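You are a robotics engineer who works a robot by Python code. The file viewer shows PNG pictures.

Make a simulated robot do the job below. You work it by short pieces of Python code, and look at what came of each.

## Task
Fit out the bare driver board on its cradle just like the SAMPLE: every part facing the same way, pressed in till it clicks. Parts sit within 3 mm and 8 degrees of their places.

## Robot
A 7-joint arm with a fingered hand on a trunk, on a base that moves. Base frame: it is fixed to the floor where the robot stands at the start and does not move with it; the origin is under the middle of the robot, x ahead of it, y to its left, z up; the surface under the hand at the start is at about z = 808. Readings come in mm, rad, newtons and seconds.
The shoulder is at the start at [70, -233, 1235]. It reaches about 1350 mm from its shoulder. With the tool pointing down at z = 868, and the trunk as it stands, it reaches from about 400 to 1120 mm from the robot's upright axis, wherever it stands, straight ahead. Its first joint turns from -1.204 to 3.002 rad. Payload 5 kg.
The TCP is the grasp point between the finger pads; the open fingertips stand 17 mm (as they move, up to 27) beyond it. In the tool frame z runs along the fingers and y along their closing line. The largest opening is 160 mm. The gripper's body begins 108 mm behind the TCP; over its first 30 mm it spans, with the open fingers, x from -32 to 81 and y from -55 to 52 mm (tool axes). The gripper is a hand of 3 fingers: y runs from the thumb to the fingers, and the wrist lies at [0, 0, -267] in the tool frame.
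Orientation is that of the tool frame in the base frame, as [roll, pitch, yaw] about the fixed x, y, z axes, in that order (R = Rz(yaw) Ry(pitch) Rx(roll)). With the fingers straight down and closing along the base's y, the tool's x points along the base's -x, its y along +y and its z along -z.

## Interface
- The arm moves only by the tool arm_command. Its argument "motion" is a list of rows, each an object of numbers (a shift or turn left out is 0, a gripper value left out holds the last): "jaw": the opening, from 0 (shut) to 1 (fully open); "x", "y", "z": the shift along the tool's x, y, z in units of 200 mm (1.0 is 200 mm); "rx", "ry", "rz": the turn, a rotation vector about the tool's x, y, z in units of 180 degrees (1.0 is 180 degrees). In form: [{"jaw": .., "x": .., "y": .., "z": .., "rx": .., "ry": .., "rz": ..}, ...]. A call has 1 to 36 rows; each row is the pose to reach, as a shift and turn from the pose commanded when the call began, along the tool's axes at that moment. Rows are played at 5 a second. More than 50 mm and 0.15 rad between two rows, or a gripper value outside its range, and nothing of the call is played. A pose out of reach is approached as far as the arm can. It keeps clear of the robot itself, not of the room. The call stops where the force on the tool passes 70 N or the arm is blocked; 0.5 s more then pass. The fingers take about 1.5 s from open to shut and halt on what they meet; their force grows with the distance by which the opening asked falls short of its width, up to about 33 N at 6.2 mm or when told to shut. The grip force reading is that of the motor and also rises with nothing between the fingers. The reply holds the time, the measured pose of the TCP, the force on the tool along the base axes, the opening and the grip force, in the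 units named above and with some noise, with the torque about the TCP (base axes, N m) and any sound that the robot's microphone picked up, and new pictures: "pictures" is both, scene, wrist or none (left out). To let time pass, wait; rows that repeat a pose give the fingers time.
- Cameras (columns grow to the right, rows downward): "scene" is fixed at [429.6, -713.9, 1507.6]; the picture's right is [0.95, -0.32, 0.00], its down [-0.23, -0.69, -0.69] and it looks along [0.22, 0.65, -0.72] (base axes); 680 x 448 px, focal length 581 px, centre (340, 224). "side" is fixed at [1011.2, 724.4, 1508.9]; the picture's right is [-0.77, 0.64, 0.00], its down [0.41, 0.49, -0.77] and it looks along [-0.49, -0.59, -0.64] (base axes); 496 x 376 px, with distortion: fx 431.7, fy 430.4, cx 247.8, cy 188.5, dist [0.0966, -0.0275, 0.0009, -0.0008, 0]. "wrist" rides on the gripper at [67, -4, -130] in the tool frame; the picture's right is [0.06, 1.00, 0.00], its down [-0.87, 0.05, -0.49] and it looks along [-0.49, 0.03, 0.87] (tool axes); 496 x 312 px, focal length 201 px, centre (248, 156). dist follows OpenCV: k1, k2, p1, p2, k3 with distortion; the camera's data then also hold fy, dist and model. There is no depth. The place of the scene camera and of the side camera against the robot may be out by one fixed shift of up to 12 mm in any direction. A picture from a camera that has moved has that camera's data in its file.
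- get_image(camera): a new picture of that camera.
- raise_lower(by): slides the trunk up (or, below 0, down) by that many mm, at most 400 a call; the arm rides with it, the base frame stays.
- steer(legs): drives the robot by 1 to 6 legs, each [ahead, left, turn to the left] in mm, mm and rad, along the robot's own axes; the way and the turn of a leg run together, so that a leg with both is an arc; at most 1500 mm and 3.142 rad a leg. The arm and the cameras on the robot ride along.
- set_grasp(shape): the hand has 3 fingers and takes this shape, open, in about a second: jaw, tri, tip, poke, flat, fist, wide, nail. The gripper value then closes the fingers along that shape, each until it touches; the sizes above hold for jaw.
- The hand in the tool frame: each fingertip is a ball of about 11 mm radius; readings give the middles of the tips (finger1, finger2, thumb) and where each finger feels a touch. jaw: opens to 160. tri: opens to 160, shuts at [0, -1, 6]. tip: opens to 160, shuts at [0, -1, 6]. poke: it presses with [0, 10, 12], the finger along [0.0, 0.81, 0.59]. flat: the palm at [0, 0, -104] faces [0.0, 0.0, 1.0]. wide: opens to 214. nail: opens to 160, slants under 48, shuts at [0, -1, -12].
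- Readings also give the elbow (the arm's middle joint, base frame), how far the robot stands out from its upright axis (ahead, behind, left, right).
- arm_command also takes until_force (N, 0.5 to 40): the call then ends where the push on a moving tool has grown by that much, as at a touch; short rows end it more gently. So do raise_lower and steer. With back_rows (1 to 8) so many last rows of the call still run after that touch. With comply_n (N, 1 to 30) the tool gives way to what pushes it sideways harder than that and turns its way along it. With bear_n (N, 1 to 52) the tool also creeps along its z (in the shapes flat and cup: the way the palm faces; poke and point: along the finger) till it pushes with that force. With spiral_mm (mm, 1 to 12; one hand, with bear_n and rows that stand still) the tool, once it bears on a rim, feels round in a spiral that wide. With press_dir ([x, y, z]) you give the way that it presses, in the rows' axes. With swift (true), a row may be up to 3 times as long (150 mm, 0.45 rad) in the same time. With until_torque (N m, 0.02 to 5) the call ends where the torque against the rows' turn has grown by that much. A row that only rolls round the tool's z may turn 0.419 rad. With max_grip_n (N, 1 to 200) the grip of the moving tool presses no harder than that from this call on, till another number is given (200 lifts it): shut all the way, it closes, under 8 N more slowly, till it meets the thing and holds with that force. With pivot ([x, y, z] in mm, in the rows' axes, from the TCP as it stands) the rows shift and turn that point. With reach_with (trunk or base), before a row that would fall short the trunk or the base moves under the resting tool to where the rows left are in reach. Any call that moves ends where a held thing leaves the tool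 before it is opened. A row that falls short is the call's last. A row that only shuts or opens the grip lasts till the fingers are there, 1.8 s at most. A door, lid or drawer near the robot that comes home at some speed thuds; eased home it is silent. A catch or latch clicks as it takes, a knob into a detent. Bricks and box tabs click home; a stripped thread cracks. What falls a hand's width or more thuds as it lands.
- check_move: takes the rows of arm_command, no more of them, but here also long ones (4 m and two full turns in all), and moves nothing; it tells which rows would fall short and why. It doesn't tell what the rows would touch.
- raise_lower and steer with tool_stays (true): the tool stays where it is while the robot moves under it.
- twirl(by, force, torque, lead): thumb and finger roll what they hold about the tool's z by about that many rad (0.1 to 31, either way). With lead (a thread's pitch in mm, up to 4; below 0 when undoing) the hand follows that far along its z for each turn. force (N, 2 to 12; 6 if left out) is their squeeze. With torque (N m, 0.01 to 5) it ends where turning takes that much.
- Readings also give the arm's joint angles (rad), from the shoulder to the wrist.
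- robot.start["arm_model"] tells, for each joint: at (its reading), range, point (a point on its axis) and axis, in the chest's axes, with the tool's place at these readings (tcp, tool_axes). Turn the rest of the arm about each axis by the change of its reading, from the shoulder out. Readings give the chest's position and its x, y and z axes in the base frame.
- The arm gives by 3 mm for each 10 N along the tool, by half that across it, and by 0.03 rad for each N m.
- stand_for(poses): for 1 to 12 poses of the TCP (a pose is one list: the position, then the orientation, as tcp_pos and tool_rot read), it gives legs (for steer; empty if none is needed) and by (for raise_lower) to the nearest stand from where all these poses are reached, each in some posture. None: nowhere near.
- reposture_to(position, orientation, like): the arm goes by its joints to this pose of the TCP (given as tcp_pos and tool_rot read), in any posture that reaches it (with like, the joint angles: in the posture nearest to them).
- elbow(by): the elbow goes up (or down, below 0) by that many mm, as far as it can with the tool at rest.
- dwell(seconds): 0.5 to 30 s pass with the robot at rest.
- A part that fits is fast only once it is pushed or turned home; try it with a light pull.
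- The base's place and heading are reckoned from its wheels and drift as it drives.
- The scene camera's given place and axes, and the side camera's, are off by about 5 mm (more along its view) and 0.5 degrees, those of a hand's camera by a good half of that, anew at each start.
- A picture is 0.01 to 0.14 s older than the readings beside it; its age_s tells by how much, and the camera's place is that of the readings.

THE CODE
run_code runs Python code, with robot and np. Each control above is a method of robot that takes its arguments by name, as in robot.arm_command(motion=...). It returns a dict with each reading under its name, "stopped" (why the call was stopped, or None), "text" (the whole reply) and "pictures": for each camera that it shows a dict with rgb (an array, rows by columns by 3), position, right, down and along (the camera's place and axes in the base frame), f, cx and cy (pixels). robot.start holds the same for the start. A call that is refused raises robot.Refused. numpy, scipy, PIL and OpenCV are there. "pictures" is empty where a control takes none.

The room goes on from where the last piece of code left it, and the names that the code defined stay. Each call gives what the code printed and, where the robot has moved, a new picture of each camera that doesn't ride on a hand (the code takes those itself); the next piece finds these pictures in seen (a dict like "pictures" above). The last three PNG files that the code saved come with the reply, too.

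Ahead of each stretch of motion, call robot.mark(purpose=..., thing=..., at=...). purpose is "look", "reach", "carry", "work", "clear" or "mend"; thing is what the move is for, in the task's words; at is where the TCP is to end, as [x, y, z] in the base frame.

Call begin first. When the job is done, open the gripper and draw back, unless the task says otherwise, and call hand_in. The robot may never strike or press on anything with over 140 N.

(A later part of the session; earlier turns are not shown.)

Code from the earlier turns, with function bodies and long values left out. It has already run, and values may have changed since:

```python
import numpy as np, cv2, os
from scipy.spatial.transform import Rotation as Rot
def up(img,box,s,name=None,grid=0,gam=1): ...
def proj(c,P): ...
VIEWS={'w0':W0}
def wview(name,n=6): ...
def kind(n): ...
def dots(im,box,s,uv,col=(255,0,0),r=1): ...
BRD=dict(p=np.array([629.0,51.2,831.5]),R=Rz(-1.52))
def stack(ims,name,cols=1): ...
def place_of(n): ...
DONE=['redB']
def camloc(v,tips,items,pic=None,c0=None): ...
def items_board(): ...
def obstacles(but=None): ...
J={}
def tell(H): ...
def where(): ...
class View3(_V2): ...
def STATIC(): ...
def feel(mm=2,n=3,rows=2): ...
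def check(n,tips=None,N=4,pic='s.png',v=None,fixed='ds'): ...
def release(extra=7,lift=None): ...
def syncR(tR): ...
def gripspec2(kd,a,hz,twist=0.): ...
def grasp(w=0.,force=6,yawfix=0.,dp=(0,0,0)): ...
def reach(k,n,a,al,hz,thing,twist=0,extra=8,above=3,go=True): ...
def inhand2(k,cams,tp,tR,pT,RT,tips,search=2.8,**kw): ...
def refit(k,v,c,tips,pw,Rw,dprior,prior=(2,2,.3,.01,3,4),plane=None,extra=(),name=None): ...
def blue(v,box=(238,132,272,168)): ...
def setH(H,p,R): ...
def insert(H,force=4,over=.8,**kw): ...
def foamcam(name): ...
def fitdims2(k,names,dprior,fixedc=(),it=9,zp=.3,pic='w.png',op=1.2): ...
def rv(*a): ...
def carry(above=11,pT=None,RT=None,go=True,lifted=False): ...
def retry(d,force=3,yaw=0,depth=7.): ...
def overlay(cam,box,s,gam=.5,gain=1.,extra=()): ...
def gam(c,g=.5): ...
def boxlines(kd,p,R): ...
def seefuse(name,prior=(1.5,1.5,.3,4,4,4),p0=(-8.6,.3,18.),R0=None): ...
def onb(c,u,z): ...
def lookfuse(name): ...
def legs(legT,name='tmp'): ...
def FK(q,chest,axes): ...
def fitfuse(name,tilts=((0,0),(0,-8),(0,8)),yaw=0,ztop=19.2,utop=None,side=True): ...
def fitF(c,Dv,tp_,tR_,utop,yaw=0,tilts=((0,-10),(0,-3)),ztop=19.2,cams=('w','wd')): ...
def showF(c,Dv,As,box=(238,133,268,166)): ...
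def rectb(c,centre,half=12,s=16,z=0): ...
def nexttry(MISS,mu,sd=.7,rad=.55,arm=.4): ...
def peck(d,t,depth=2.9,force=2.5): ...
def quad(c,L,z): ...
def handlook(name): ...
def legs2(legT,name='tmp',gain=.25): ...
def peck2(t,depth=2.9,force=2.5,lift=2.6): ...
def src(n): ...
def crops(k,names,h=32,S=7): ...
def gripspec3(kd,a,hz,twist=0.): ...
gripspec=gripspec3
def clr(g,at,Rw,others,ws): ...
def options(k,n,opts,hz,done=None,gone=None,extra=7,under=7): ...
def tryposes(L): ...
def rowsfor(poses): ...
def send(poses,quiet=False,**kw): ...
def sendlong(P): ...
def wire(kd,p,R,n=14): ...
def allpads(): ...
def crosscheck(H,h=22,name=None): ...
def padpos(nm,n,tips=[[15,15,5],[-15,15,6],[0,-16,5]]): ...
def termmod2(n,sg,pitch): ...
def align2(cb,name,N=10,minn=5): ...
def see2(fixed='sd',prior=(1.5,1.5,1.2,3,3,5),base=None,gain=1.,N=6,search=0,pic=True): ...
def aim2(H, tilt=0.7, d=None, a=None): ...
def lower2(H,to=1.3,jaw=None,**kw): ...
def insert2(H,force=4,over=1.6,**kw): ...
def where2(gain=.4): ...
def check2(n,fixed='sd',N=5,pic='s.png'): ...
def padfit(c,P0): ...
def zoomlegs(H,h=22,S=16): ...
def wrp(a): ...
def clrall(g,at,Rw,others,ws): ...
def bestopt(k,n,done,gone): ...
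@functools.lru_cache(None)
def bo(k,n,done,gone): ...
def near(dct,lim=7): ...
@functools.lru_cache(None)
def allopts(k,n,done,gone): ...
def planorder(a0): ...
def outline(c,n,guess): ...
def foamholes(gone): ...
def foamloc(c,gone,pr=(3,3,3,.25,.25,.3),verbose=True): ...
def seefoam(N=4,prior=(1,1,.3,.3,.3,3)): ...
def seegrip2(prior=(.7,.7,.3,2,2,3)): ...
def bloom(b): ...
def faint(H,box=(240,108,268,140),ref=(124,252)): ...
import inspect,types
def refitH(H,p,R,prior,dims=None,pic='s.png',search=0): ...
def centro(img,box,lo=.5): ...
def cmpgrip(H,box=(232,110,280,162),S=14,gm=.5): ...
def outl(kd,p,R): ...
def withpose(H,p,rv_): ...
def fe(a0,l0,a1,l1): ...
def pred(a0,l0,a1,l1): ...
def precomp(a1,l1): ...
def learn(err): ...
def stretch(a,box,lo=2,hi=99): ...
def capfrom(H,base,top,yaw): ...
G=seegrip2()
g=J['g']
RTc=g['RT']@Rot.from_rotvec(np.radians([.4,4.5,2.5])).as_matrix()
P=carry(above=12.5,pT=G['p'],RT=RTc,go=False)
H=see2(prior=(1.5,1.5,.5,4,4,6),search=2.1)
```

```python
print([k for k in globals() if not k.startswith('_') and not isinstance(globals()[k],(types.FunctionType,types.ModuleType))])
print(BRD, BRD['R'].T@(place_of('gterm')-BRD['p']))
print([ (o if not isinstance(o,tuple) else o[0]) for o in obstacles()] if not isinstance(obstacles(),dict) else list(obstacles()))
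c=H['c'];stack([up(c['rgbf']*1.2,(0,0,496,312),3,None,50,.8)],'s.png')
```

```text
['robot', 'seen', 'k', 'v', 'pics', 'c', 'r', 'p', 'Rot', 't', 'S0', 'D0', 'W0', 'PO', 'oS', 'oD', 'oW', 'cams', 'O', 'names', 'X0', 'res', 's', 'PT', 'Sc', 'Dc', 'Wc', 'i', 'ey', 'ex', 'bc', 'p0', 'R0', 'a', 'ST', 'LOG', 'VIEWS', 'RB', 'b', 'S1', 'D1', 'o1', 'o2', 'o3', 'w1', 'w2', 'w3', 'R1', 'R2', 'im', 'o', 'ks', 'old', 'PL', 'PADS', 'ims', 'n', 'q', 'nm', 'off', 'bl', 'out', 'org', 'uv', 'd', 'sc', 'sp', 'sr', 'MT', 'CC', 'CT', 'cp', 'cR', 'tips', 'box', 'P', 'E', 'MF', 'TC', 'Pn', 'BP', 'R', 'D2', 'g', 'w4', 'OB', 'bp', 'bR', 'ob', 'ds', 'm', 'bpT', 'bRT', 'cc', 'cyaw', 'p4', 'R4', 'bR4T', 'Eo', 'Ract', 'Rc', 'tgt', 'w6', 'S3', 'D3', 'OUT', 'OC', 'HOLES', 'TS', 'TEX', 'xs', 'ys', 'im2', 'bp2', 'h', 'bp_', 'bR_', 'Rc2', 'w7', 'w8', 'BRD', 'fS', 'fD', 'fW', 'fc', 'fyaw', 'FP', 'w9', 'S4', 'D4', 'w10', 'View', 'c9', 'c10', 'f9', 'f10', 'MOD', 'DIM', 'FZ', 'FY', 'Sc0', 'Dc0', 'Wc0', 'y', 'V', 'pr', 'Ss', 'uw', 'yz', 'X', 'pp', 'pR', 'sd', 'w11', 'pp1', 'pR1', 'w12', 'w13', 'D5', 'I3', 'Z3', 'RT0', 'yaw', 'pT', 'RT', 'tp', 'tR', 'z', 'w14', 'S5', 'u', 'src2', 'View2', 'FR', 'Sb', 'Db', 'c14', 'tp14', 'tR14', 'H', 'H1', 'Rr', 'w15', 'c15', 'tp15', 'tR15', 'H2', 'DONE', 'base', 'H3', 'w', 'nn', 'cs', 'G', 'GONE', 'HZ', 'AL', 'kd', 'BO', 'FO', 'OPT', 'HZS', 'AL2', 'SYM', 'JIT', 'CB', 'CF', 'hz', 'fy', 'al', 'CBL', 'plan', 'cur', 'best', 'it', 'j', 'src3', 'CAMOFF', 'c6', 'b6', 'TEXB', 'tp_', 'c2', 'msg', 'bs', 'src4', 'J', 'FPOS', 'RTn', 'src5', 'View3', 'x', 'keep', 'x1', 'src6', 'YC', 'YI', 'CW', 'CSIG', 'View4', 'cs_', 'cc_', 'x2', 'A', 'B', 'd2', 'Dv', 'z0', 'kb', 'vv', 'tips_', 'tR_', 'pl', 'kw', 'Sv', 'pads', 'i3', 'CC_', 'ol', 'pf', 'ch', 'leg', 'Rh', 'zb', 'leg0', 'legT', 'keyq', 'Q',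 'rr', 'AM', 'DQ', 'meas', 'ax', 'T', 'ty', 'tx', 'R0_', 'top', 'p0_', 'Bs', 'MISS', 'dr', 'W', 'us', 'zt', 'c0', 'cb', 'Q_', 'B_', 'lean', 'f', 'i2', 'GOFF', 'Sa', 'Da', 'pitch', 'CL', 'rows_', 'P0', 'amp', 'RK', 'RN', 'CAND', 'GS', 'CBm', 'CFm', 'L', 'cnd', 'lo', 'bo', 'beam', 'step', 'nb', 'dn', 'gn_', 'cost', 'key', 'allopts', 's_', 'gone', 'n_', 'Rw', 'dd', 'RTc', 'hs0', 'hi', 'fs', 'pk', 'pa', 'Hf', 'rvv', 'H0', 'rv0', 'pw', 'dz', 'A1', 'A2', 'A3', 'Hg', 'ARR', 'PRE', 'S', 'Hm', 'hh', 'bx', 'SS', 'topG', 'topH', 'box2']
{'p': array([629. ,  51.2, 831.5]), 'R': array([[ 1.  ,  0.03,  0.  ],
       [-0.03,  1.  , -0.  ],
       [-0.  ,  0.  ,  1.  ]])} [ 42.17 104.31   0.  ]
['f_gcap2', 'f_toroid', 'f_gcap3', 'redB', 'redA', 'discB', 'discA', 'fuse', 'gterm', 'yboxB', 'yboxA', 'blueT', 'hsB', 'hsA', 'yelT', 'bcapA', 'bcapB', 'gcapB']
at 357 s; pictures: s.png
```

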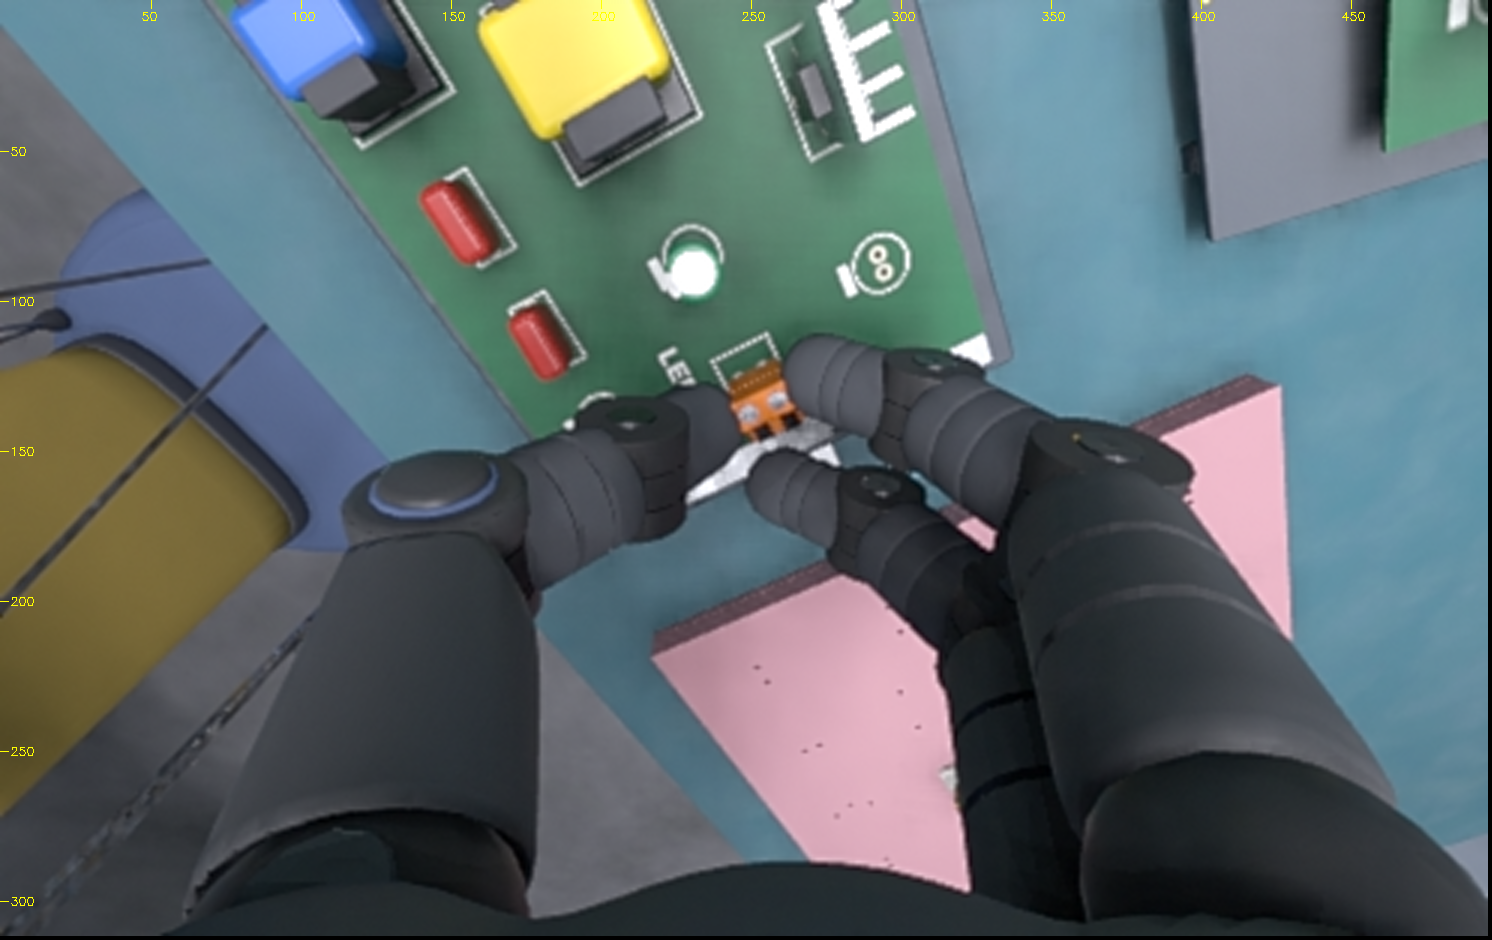

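```python
def camof(name,tips,excl=()):
    v=VIEWS[name];its=[q for q,n in zip(items_board(),DONE) if n not in excl];c,msg=camloc(v,tips,its);print(msg[-20:]);return c
cA=camof('hsA_c',[[15,17.8,6],[-15,17.6,6],[0,-19,5]],('yelT','bcapA','bcapB','gcapB'))
cO=H['c']
ims=[up(cA['rgbf']*1.2,(262,4,292,40),14,None,2,.8),up(cO['rgbf']*1.2,(310,100,342,136),14,None,2,.8),up(cA['rgbf']*1.2,(370,75,400,111),14,None,2,.8)];stack(ims,'t.png',3)
def onplane(c,u,z):
    d=np.array(c['along'])+(u[0]-c['cx'])/c['f']*np.array(c['right'])+(u[1]-c['cy'])/c['f']*np.array(c['down']);o=np.array(c['position']);o=BRD['R'].T@(o-BRD['p']);d=BRD['R'].T@d;return o+d*(z-o[2])/d[2]
for z in (0,2,4,6,8):print(z,onplane(cA,(271.7,25.3),z),onplane(cO,(328,111.5),z),'|',onplane(cA,(277.7,12.3),z),onplane(cO,(330.2,120.4),z))
```

```text
.12] n 5863 ncc 0.93
0 [  65.91 -130.48    0.  ] [  64.53 -130.22    0.  ] | [  66.17 -139.65    0.  ] [  64.24 -139.01    0.  ]
2 [  66.29 -130.37    2.  ] [  63.87 -129.26    2.  ] | [  66.54 -139.43    2.  ] [  63.59 -137.94    2.  ]
4 [  66.66 -130.25    4.  ] [  63.21 -128.3     4.  ] | [  66.9  -139.22    4.  ] [  62.93 -136.87    4.  ]
6 [  67.03 -130.14    6.  ] [  62.55 -127.34    6.  ] | [  67.27 -139.      6.  ] [  62.28 -135.8     6.  ]
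8 [  67.4  -130.02    8.  ] [  61.9  -126.37    8.  ] | [  67.64 -138.79    8.  ] [  61.62 -134.73    8.  ]
at 357 s; pictures: t.png
```

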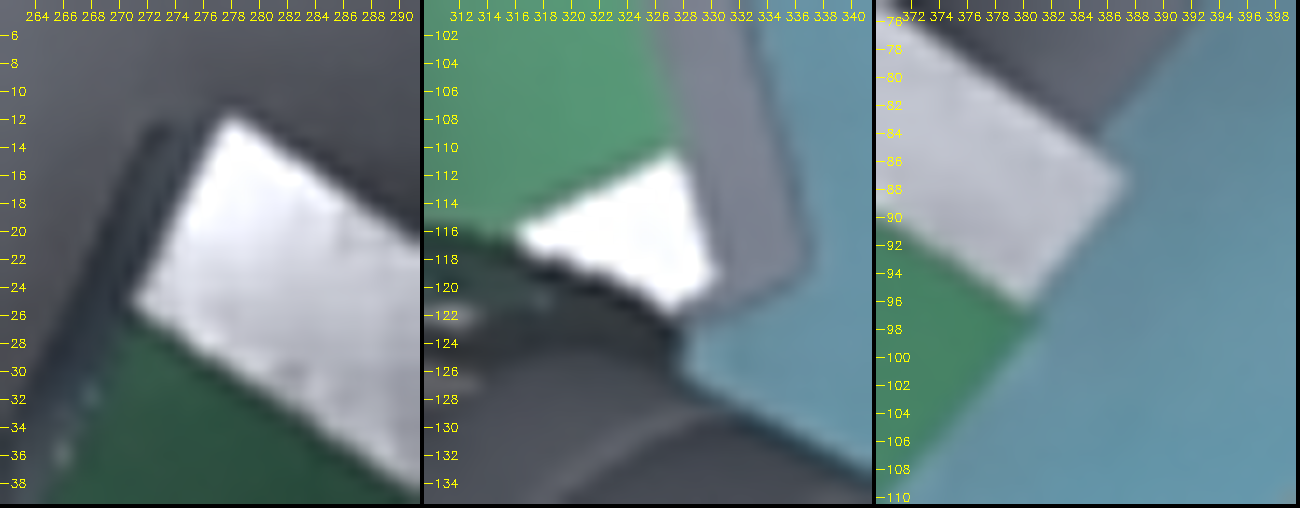

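```python
H=refitH(H,[4.4,1.9,20.0],H['R'],(1,1,.08,2,2,3),pic=None);J['H']=H
lower2(H,to=1.4,tilt=.85);H=see2(gain=.6,prior=(.7,.7,.08,1.5,1.5,2));zoomlegs(H,h=24,S=14)
```

```text
part in tool [ 4.27  1.82 19.8 ] [-0.04  2.38  3.03] sd [0.02 0.03 0.05 0.24 0.24 0.19] e 3.7 
  LEGS off [ 1.85 -2.17  5.99] turn [-0.86 -2.6   0.56]
t 358.0 tcp [621.6, -59.9, 859.5] err [0.31 1.7  0.49] rot err deg [ 0.14 -0.3  -0.12] F [0.1, -0.1, -0.1] T [-0.03, 0.03, -0.01] w 8.2 ff 7.6 stop None
   | touch: [[10.4, 7.7, 4.9], -, [4.9, -5.9, 4.7]]
   | joints allow a turn about the tool's z of: [5.585, -0.524]
[[15.4, 15.6, 5.8], [-15.1, 10.0, 4.4], [-0.1, -14.9, 4.2]]
1 0.01 0.07] n 5123 ncc 0.94 tool [622.47 -61.8  858.76] err [ 1.18 -0.2  -0.25]
scene aligned by [ 1.28 -0.35  0.02] 1; side aligned by [ 0.86 -0.23 -0.23] 1; 
part in tool [ 4.1   1.77 19.56] [-0.79  2.92  3.48] sd [0.02 0.04 0.05 0.31 0.28 0.21] e 3.4 
  LEGS off [ 1.08 -0.39  1.41] turn [-0.93 -0.06  0.48]
at 358 s; pictures: scene, side, s.png, t.png
```

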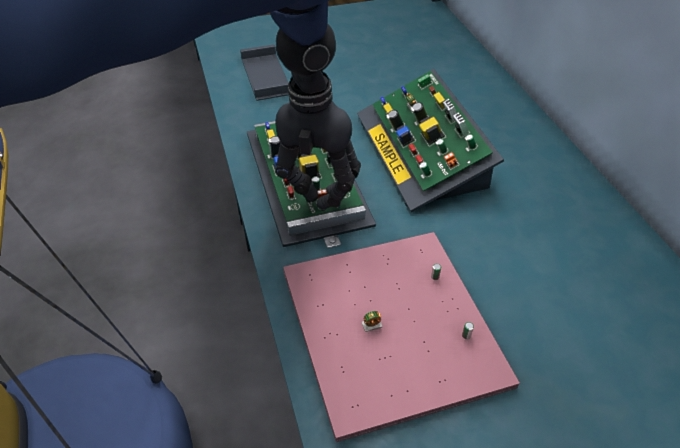

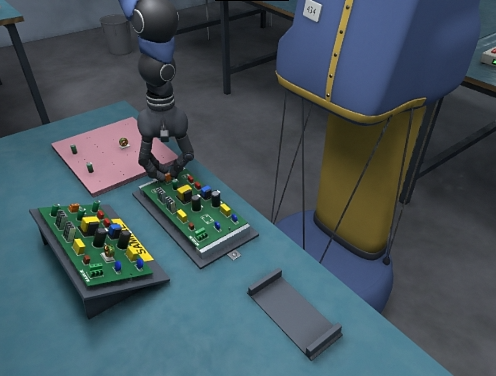

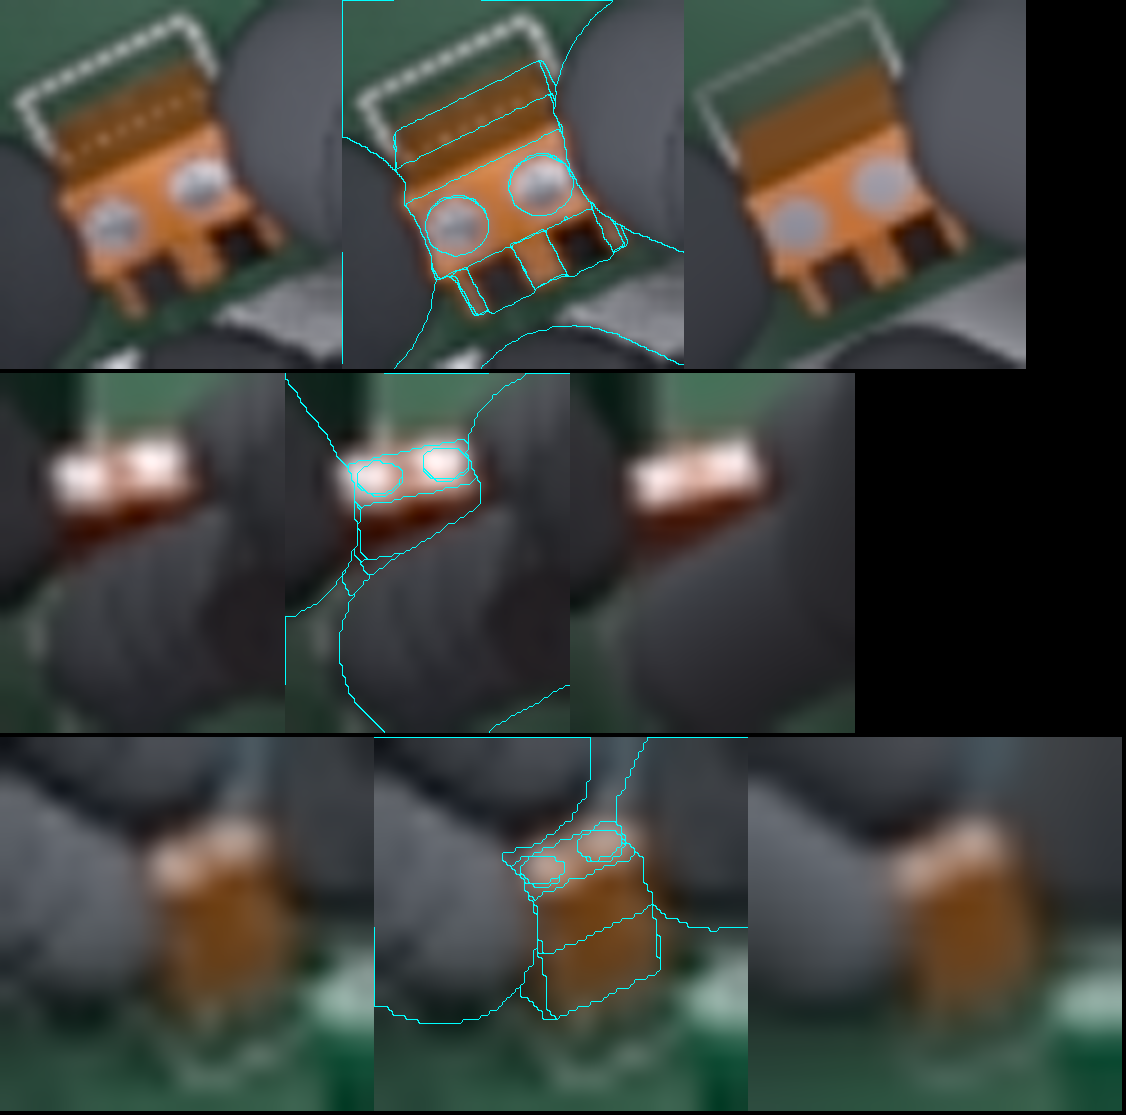

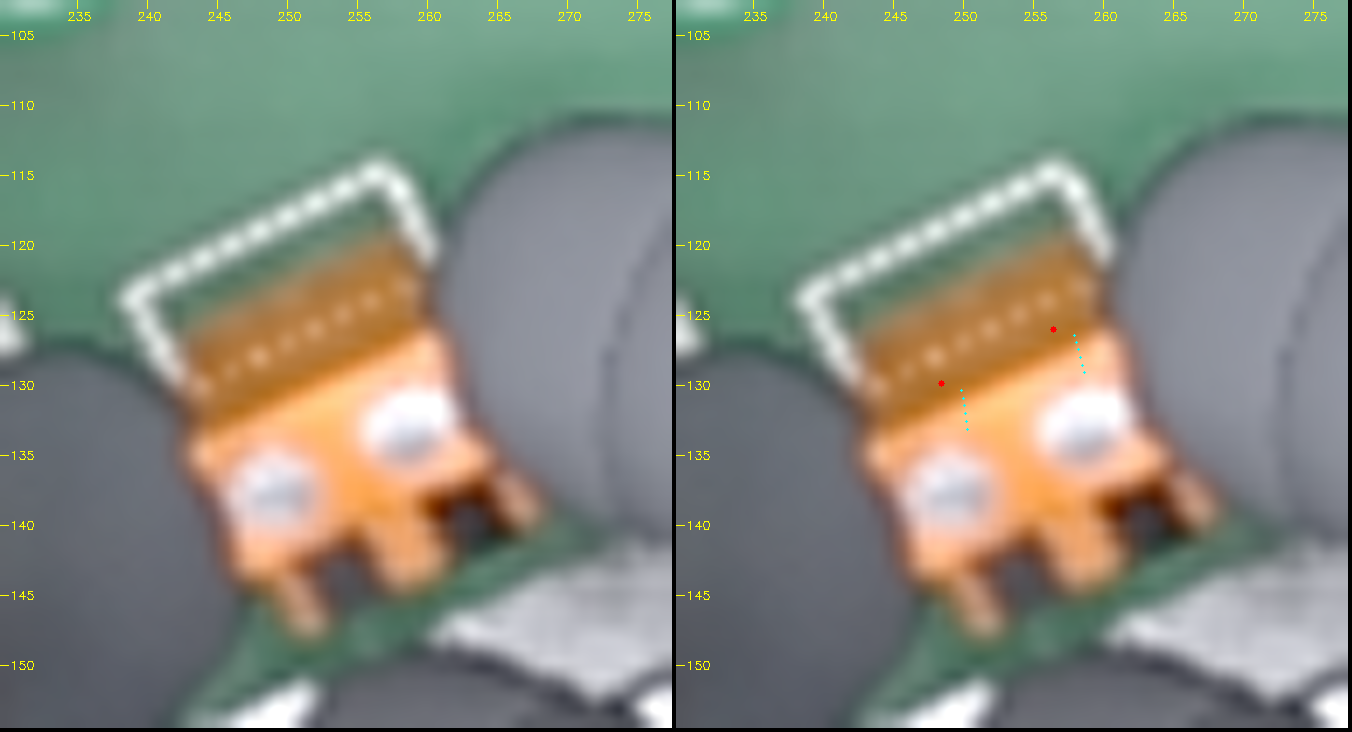

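```python
r=insert2(H,force=3.5,tilt=0,over=1.8,d=(1.12,-.25,1.4),a=(0,0,.3)); s=where2()
```

```text
t 360.0 tcp [621.0, -58.6, 851.5] err [-0.34  2.9   2.44] rot err deg [ 0.24 -0.36 -0.22] F [-0.3, 0.2, 2.0] T [0.0, -0.01, -0.01] w 8.3 ff 6.6 stop None
   | touch: [[10.8, 7.9, 5.7], -, [2.7, -8.1, 6.9]]
   | joints allow a turn about the tool's z of: [5.585, -0.524]
   | heard: snap
[[15.4, 15.6, 5.8], [-15.1, 10.0, 4.4], [-0.1, -14.9, 4.2]]
tool [622.27 -60.79 850.61] err [0.93 0.7  1.55] seat off [ 0.88  0.72 -0.24] legs [ 0.89  0.63 -6.74]
at 360 s; pictures: scene, side
```

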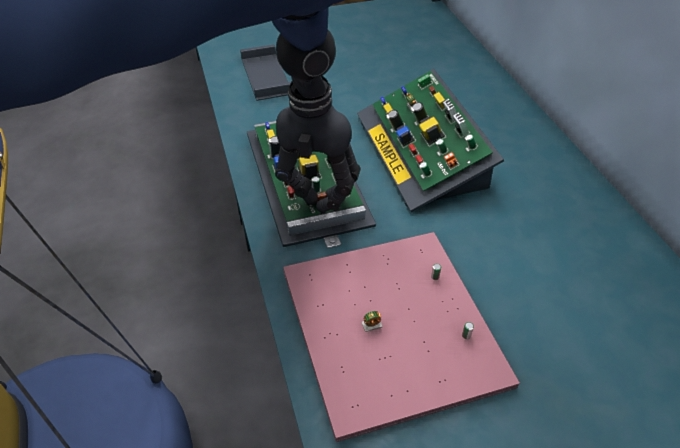

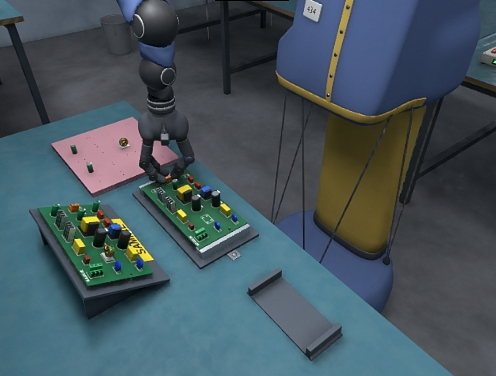

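```python
release(extra=4,lift=28); G=check2('orange')
ob={m:(kind(m),place_of(m),BRD['R']) for m in DONE}
for n in ('gcapA','gcapC'):
    for tw in (27,-27):
        out=[]
        for a in range(-180,180,15):
            g=gripspec('gcap',a,22,tw);cl=clr(g,place_of(n),BRD['R'],ob,(g['w']+3,2));m=min(list(cl.values())+[9])
            if m>3.5:out.append((a,wrp(a+tw),round(float(m),1)))
        print(n,tw,out)
```

```text
t 361.9 tcp [620.8, -59.4, 879.0] err [-0.92  1.82  0.39] rot err deg [ 0.27 -0.31 -0.16] F [0.5, 0.2, 1.0] T [0.03, -0.03, 0.01] w 14.7 ff 0.1 stop None
   | joints allow a turn about the tool's z of: [5.585, -0.524]
scene aligned by [ 1.28 -0.3   0.07] 1; side aligned by [ 0.86 -0.23 -0.23] 1; 
SEAT orange [-0.16 -0.08  0.4 ] [-0.94  1.1   0.5 ] e 3.6
gcapA 27 [(-165, -138, 3.6)]
gcapA -27 [(-15, -42, 6.9), (0, -27, 4.1), (15, -12, 3.8)]
gcapC 27 [(-180, -153, 5.3), (-165, -138, 7.4), (-150, -123, 9.0), (-135, -108, 4.2), (135, 162, 9.0), (150, 177, 5.3), (165, -168, 4.0)]
gcapC -27 [(-135, -162, 6.0), (-120, -147, 5.5), (-30, -57, 6.4)]
at 362 s; pictures: scene, side, s.png
```

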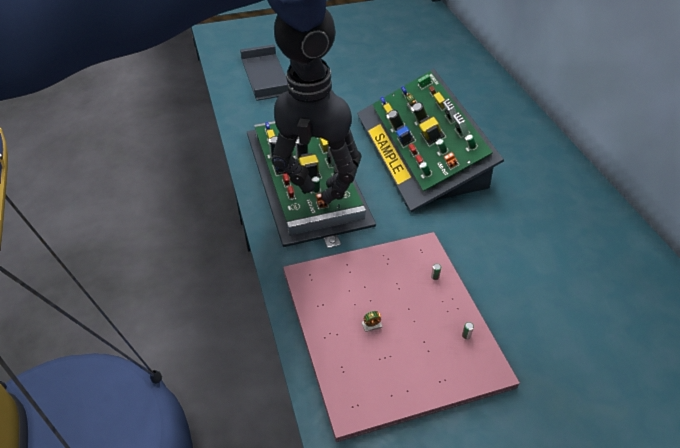

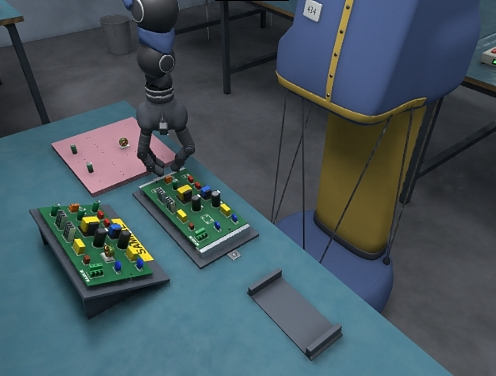

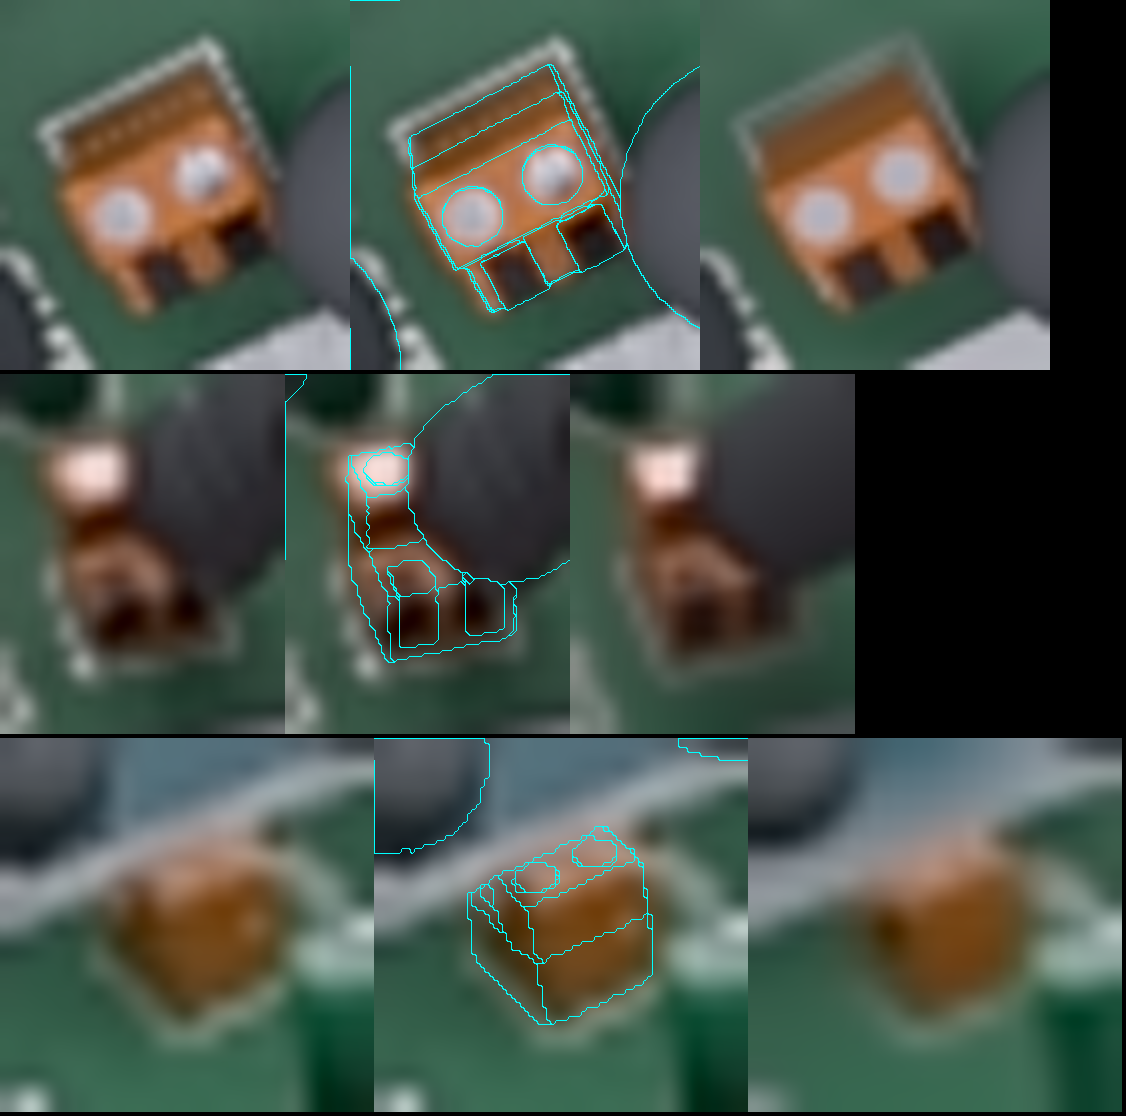

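```python
options('gcap2','gcapC',[(-150,-150,27)],21.5,extra=8)
Hf=reach('gcap2','gcapC',-150,-150,21.5,'green capacitor',twist=27,extra=8,above=4)
```

```text
gcap2 gcapC a -150 al -150 tw 27 w 9.7 board {'gcapB': 6.2} foam {}
grip [ 7.7  -0.04 21.5 ] w 9.7 tcp [ 739.48 -246.98  835.5 ] alpha -123
path rows 10 top 891 gap (16.1, 'orange', 0)
t 364.2 tcp [737.2, -245.8, 840.7] err [-2.28  1.18  1.2 ] rot err deg [ 0.3  -0.13 -0.17] F [-0.6, -0.3, -0.2] T [-0.03, 0.02, 0.02] w 17.5 ff 0.1 stop None
   | joints allow a turn about the tool's z of: [5.585, -0.524]
foamloc [-0.93  2.2  -0.82 -0.15 -0.06  0.06] n 14 [np.str_('gcap1'), np.str_('hs1'), np.str_('hs2'), np.str_('red2'), np.str_('ybox1'), np.str_('ybox2'), np.str_('yelT')] rms 0.08
foam: tool [ 737.6  -247.83  840.57] err [-1.88 -0.84  1.07] part in tool [ 9.56  0.09 26.48] want [ 7.7  -0.04 21.5 ] turn [-0.13  0.41  1.98] e 2.6 on grid [-0.06  0.1   0.16]
at 364 s; pictures: scene, side, s.png, w.png
```

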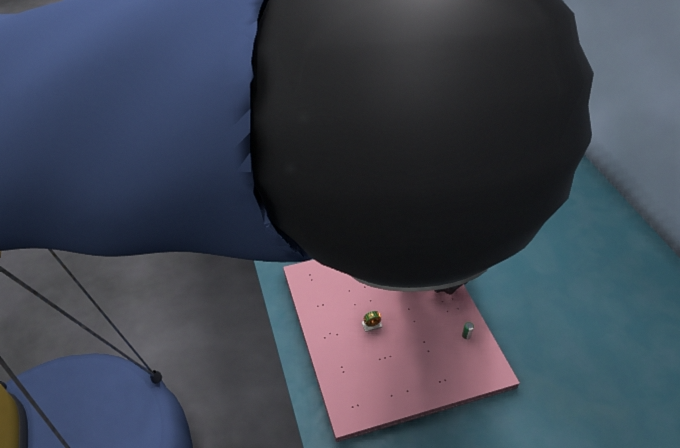

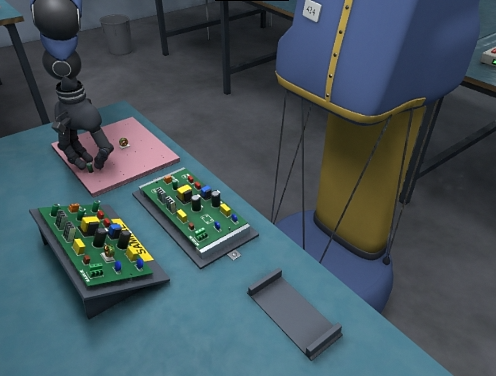

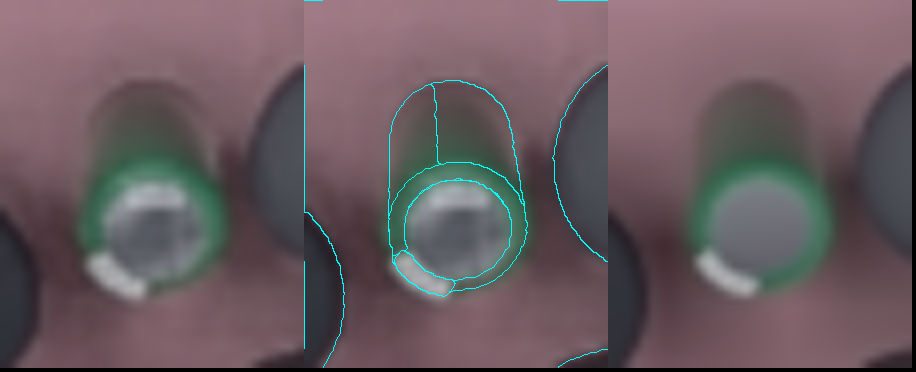

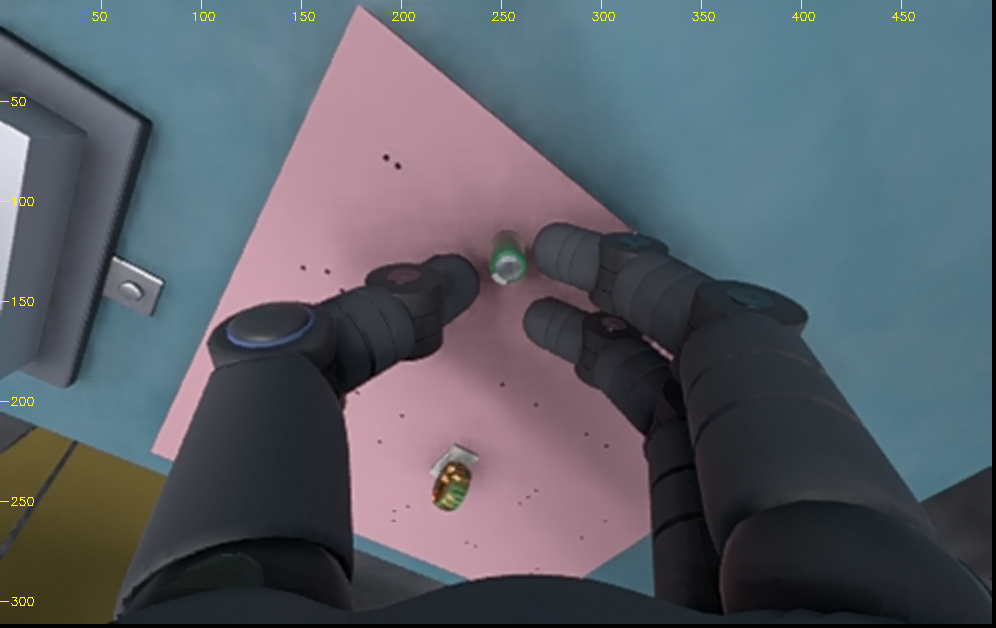

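```python
grasp(w=1,force=7,dp=(.1,-.6,0));G=seegrip2()
```

```text
t 365.7 tcp [739.2, -244.7, 835.2] err [ 0.16  1.7  -0.4 ] rot err deg [ 0.33 -0.18 -0.05] F [0.4, 0.3, 0.0] T [-0.02, -0.03, -0.02] w 2.3 ff 6.9 stop None
   | mean force: [0.15, 0.16, 0.47]
   | touch: [[10.3, 8.8, 7.0], -, [3.7, -3.8, 5.0]]
   | joints allow a turn about the tool's z of: [5.585, -0.524]
[[14.9, 14.7, 7.0], [-15.2, 7.1, 4.6], [-0.2, -12.1, 4.2]]
foamloc [-1.57  1.15  0.85 -0.08 -0.03  0.03] n 13 [np.str_('gcap1'), np.str_('hs1'), np.str_('hs2'), np.str_('red2'), np.str_('ybox1'), np.str_('ybox2'), np.str_('yelT')] rms 0.08
grid says [ 6.71  1.01 21.77] [-0.27  0.44  0.03] fit [ 6.35  1.02 21.5 ] [3.67 0.23 7.39] e 2.5
at 366 s; pictures: scene, side, d.png
```

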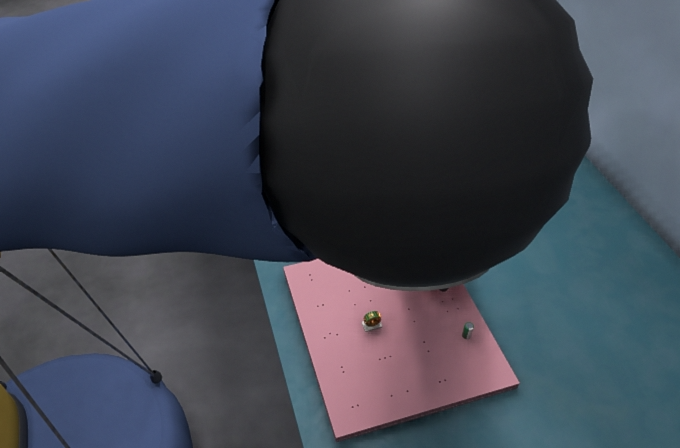

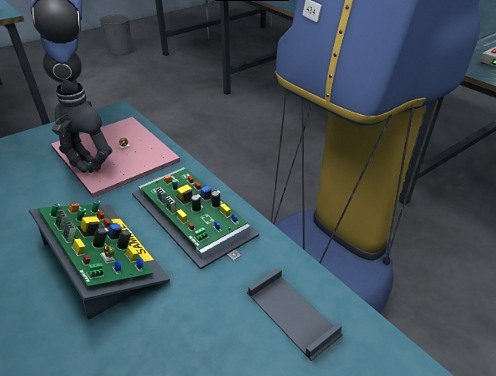

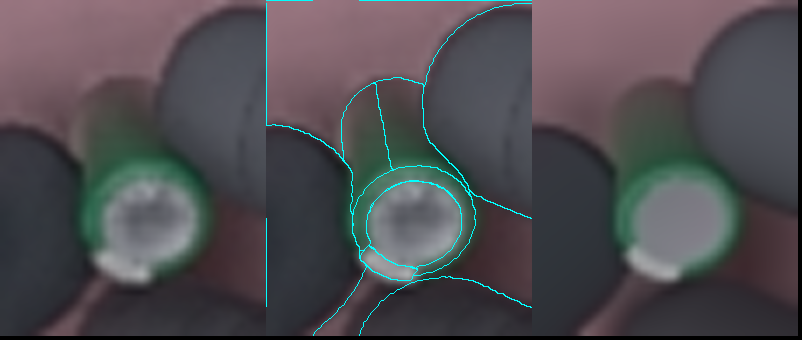

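```python
print(G['p']+15.5*G['R'][:,2]);topG=G['p']+24.4*G['R'][:,2]
g=J['g'];RTc=g['RT']@Rot.from_rotvec(np.radians([3,.2,8.])).as_matrix()
carry(above=12,pT=G['p']+[0,0,.2],RT=RTc);J['base']=dict(p=G['p']+[0,0,.2],R=G['R'])
H=see2(prior=(1.2,1.2,.2,3,3,6),search=0)
def capcmp(A,box2=(238,112,268,152),S=19):
    a=J['vg']['rgbf'];b=A['c']['rgbf'];sb=(box2[0]+3,box2[1],box2[2]-3,box2[1]+17);ims=[]
    for im,c,p,R in ((a,G['c'],G['tp']+G['tR']@G['p'],G['tR']@G['R']),(b,A['c'],A['pw'],A['Rw'])):
        i1=up(stretch(im,sb,1,95)*.9+12,box2,S,None,2,.8);i2=i1.copy();dots(i2,box2,S,proj(c,outl('gcap',p,R)),(0,255,255),2)
        if im is b:dots(i2,box2,S,proj(c,allpads()),(255,0,0),3)
        ims+=[i1,i2]
    stack(ims[0::2]+ims[1::2],'t.png',2)
capcmp(H)
```

```text
[5.92 1.92 6.03]
path rows 12 top 901 gap (9.5, 'hsA', 11)
t 368.7 tcp [666.2, -46.2, 866.0] err [1.91 2.46 0.74] rot err deg [ 0.2  -0.11 -0.04] F [0.6, -0.2, -0.1] T [0.02, -0.01, -0.01] w 1.1 ff 4.7 stop None
   | touch: [[7.6, 9.0, 6.4], [-6.1, 7.5, 2.5], [0.8, -0.4, 5.7]]
   | joints allow a turn about the tool's z of: [5.061, -1.047]
[[14.3, 10.8, 5.6], [-15.2, 7.1, 4.6], [-0.4, -9.8, 3.8]]
4 0.03 0.09] n 5745 ncc 0.93 tool [665.19 -48.53 864.11] err [ 0.9   0.13 -1.15]
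scene aligned by [ 1.16 -0.27  0.14] 1; side aligned by [ 1.06 -0.25 -0.26] 2; 
part in tool [ 1.77 -0.62 21.5 ] [1.26 9.8  6.77] sd [0.12 0.15 0.17 0.87 0.61 2.07] e 3.3 
  LEGS off [-4.92 -0.22  4.66] turn [-0.71  9.42 -1.63]
at 369 s; pictures: scene, side, s.png, t.png
```

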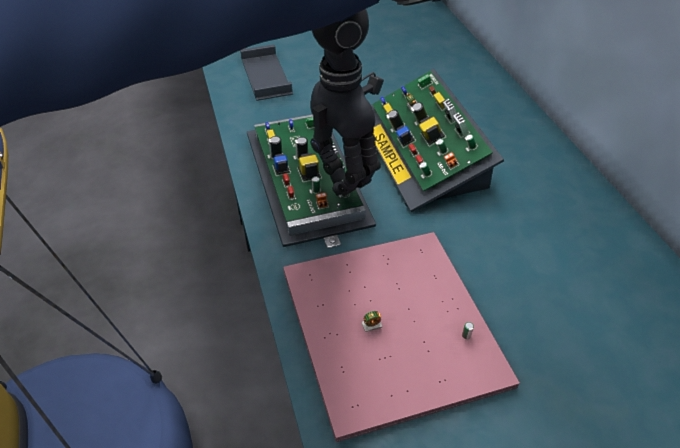

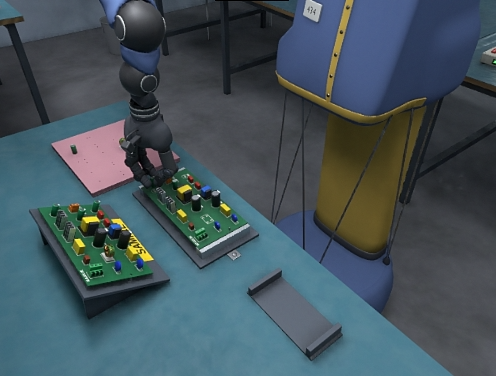

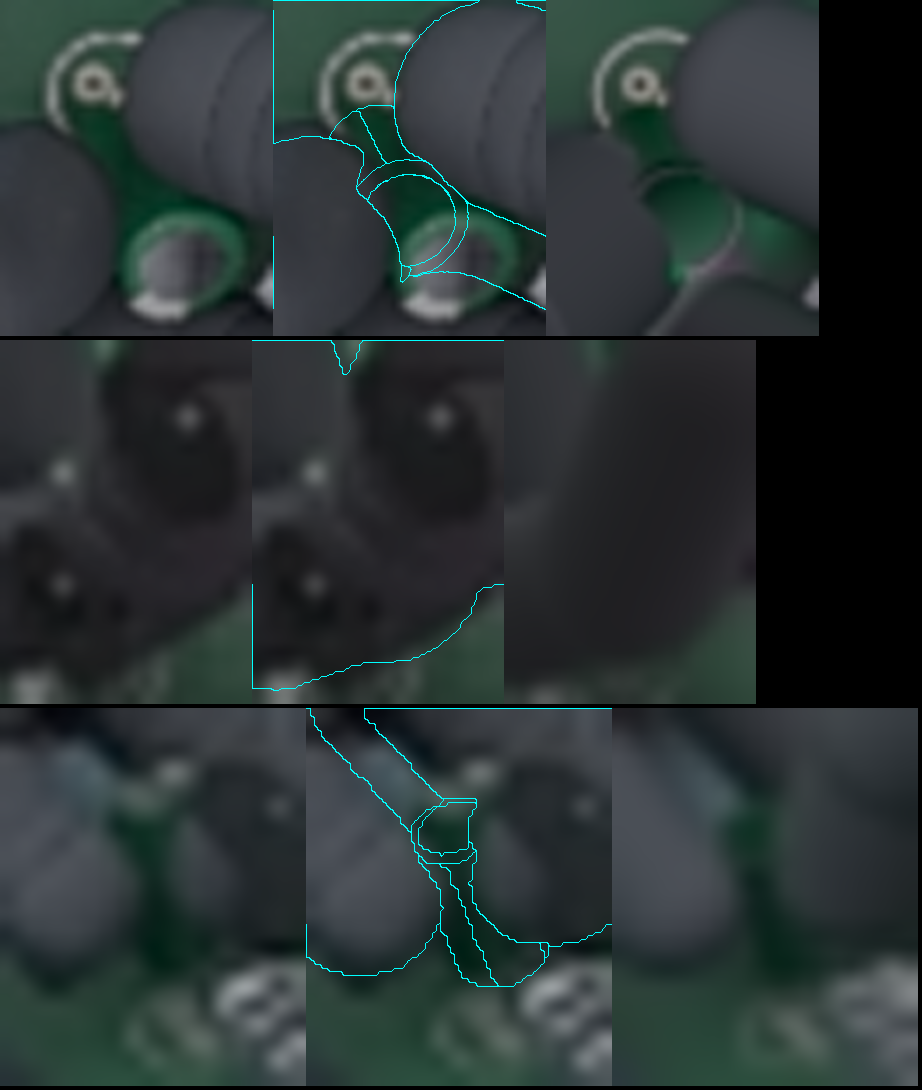

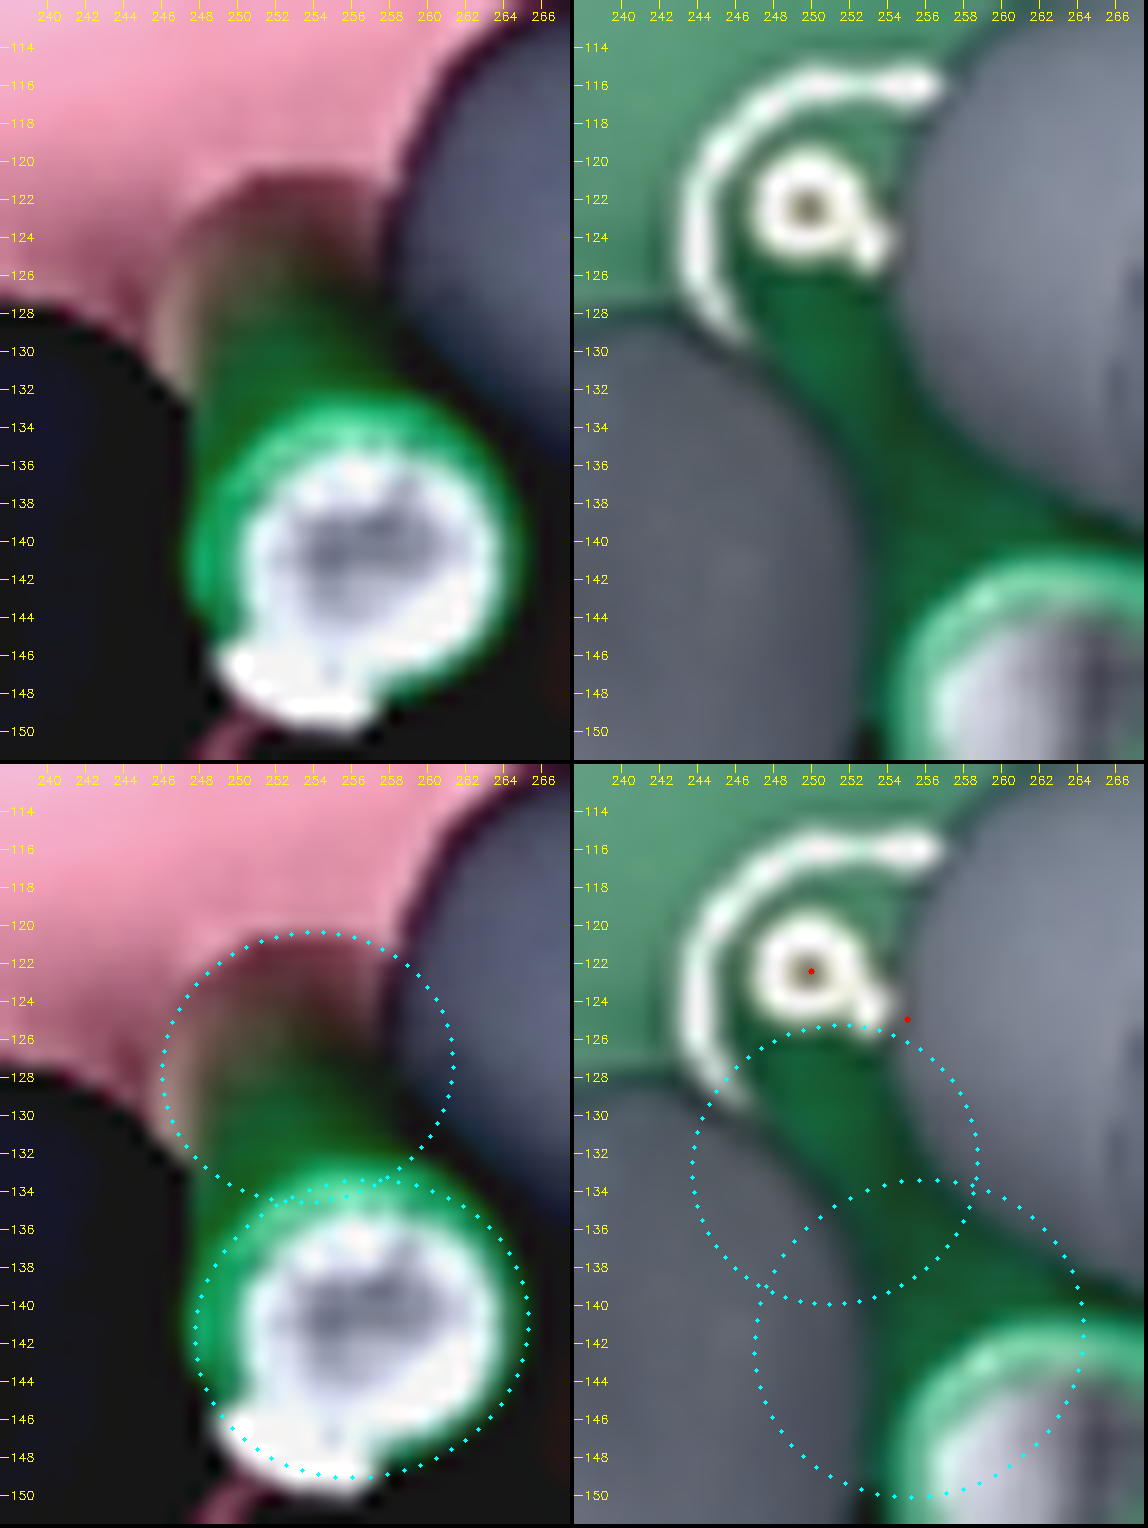

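```python
def intool(c,tp,tR,u,z):
    d=np.array(c['along'])+(u[0]-c['cx'])/c['f']*np.array(c['right'])+(u[1]-c['cy'])/c['f']*np.array(c['down']);o=tR.T@(np.array(c['position'])-tp);d=tR.T@d;return o+d*(z-o[2])/d[2]
v=wview('tmp',16);c=H['c'];top=intool(c,H['tp'],H['tR'],(262.3,149.3),-2.5);print(top)
res=[]
for b in ((1.5,2.5,21.5),(1.5,0,21.5),(0,4,21.5)):
    A=capfrom(H,b,top,15);res.append(refitH(H,A['p'],A['R'],(2,2,.8,5,5,8),pic=None))
A=min(res,key=lambda a:a['e']);stack([q.pic() for q in A['V']],'s.png')
bx=(238,112,278,162);i1=up(v['rgbf']*1.7,bx,18,None,2,.7);i2=i1.copy();dots(i2,bx,18,proj(c,outl('gcap',A['pw'],A['Rw'])),(0,255,255),2);stack([i1,i2],'t.png',2)
```

```text
[-0.14  6.76 -2.5 ]
legs (array([-2.85, -2.19,  4.79]), array([ 8.02, -0.  ,  6.8 ])) legs in tool [ 1.94  1.37 27.89]
part in tool [ 3.24  2.44 20.44] [12.92 -0.8  14.7 ] sd [0.11 0.12 0.16 0.74 0.75 1.95] e 2.6 
  LEGS off [-1.11 -1.12  5.86] turn [10.11 -1.78  6.6 ]
legs (array([-4.16,  0.63,  4.79]), array([13.12,  2.09,  6.74])) legs in tool [ 1.93 -1.76 27.74]
part in tool [ 3.05  1.6  20.31] [14.51  0.88 12.55] sd [0.11 0.14 0.16 0.84 0.7  1.08] e 2.7 
  LEGS off [-1.78 -0.25  5.99] turn [11.82 -0.28  4.43]
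legs (array([-3.78, -4.7 ,  4.83]), array([3.53, 2.01, 6.76])) legs in tool [ 0.04  3.26 27.96]
part in tool [ 1.4   3.01 21.1 ] [ 9.92  2.31 15.59] sd [0.15 0.14 0.16 0.92 0.97 1.53] e 2.6 
  LEGS off [-2.9  -2.77  5.21] turn [7.34 1.53 7.4 ]
at 369 s; pictures: s.png, t.png
```

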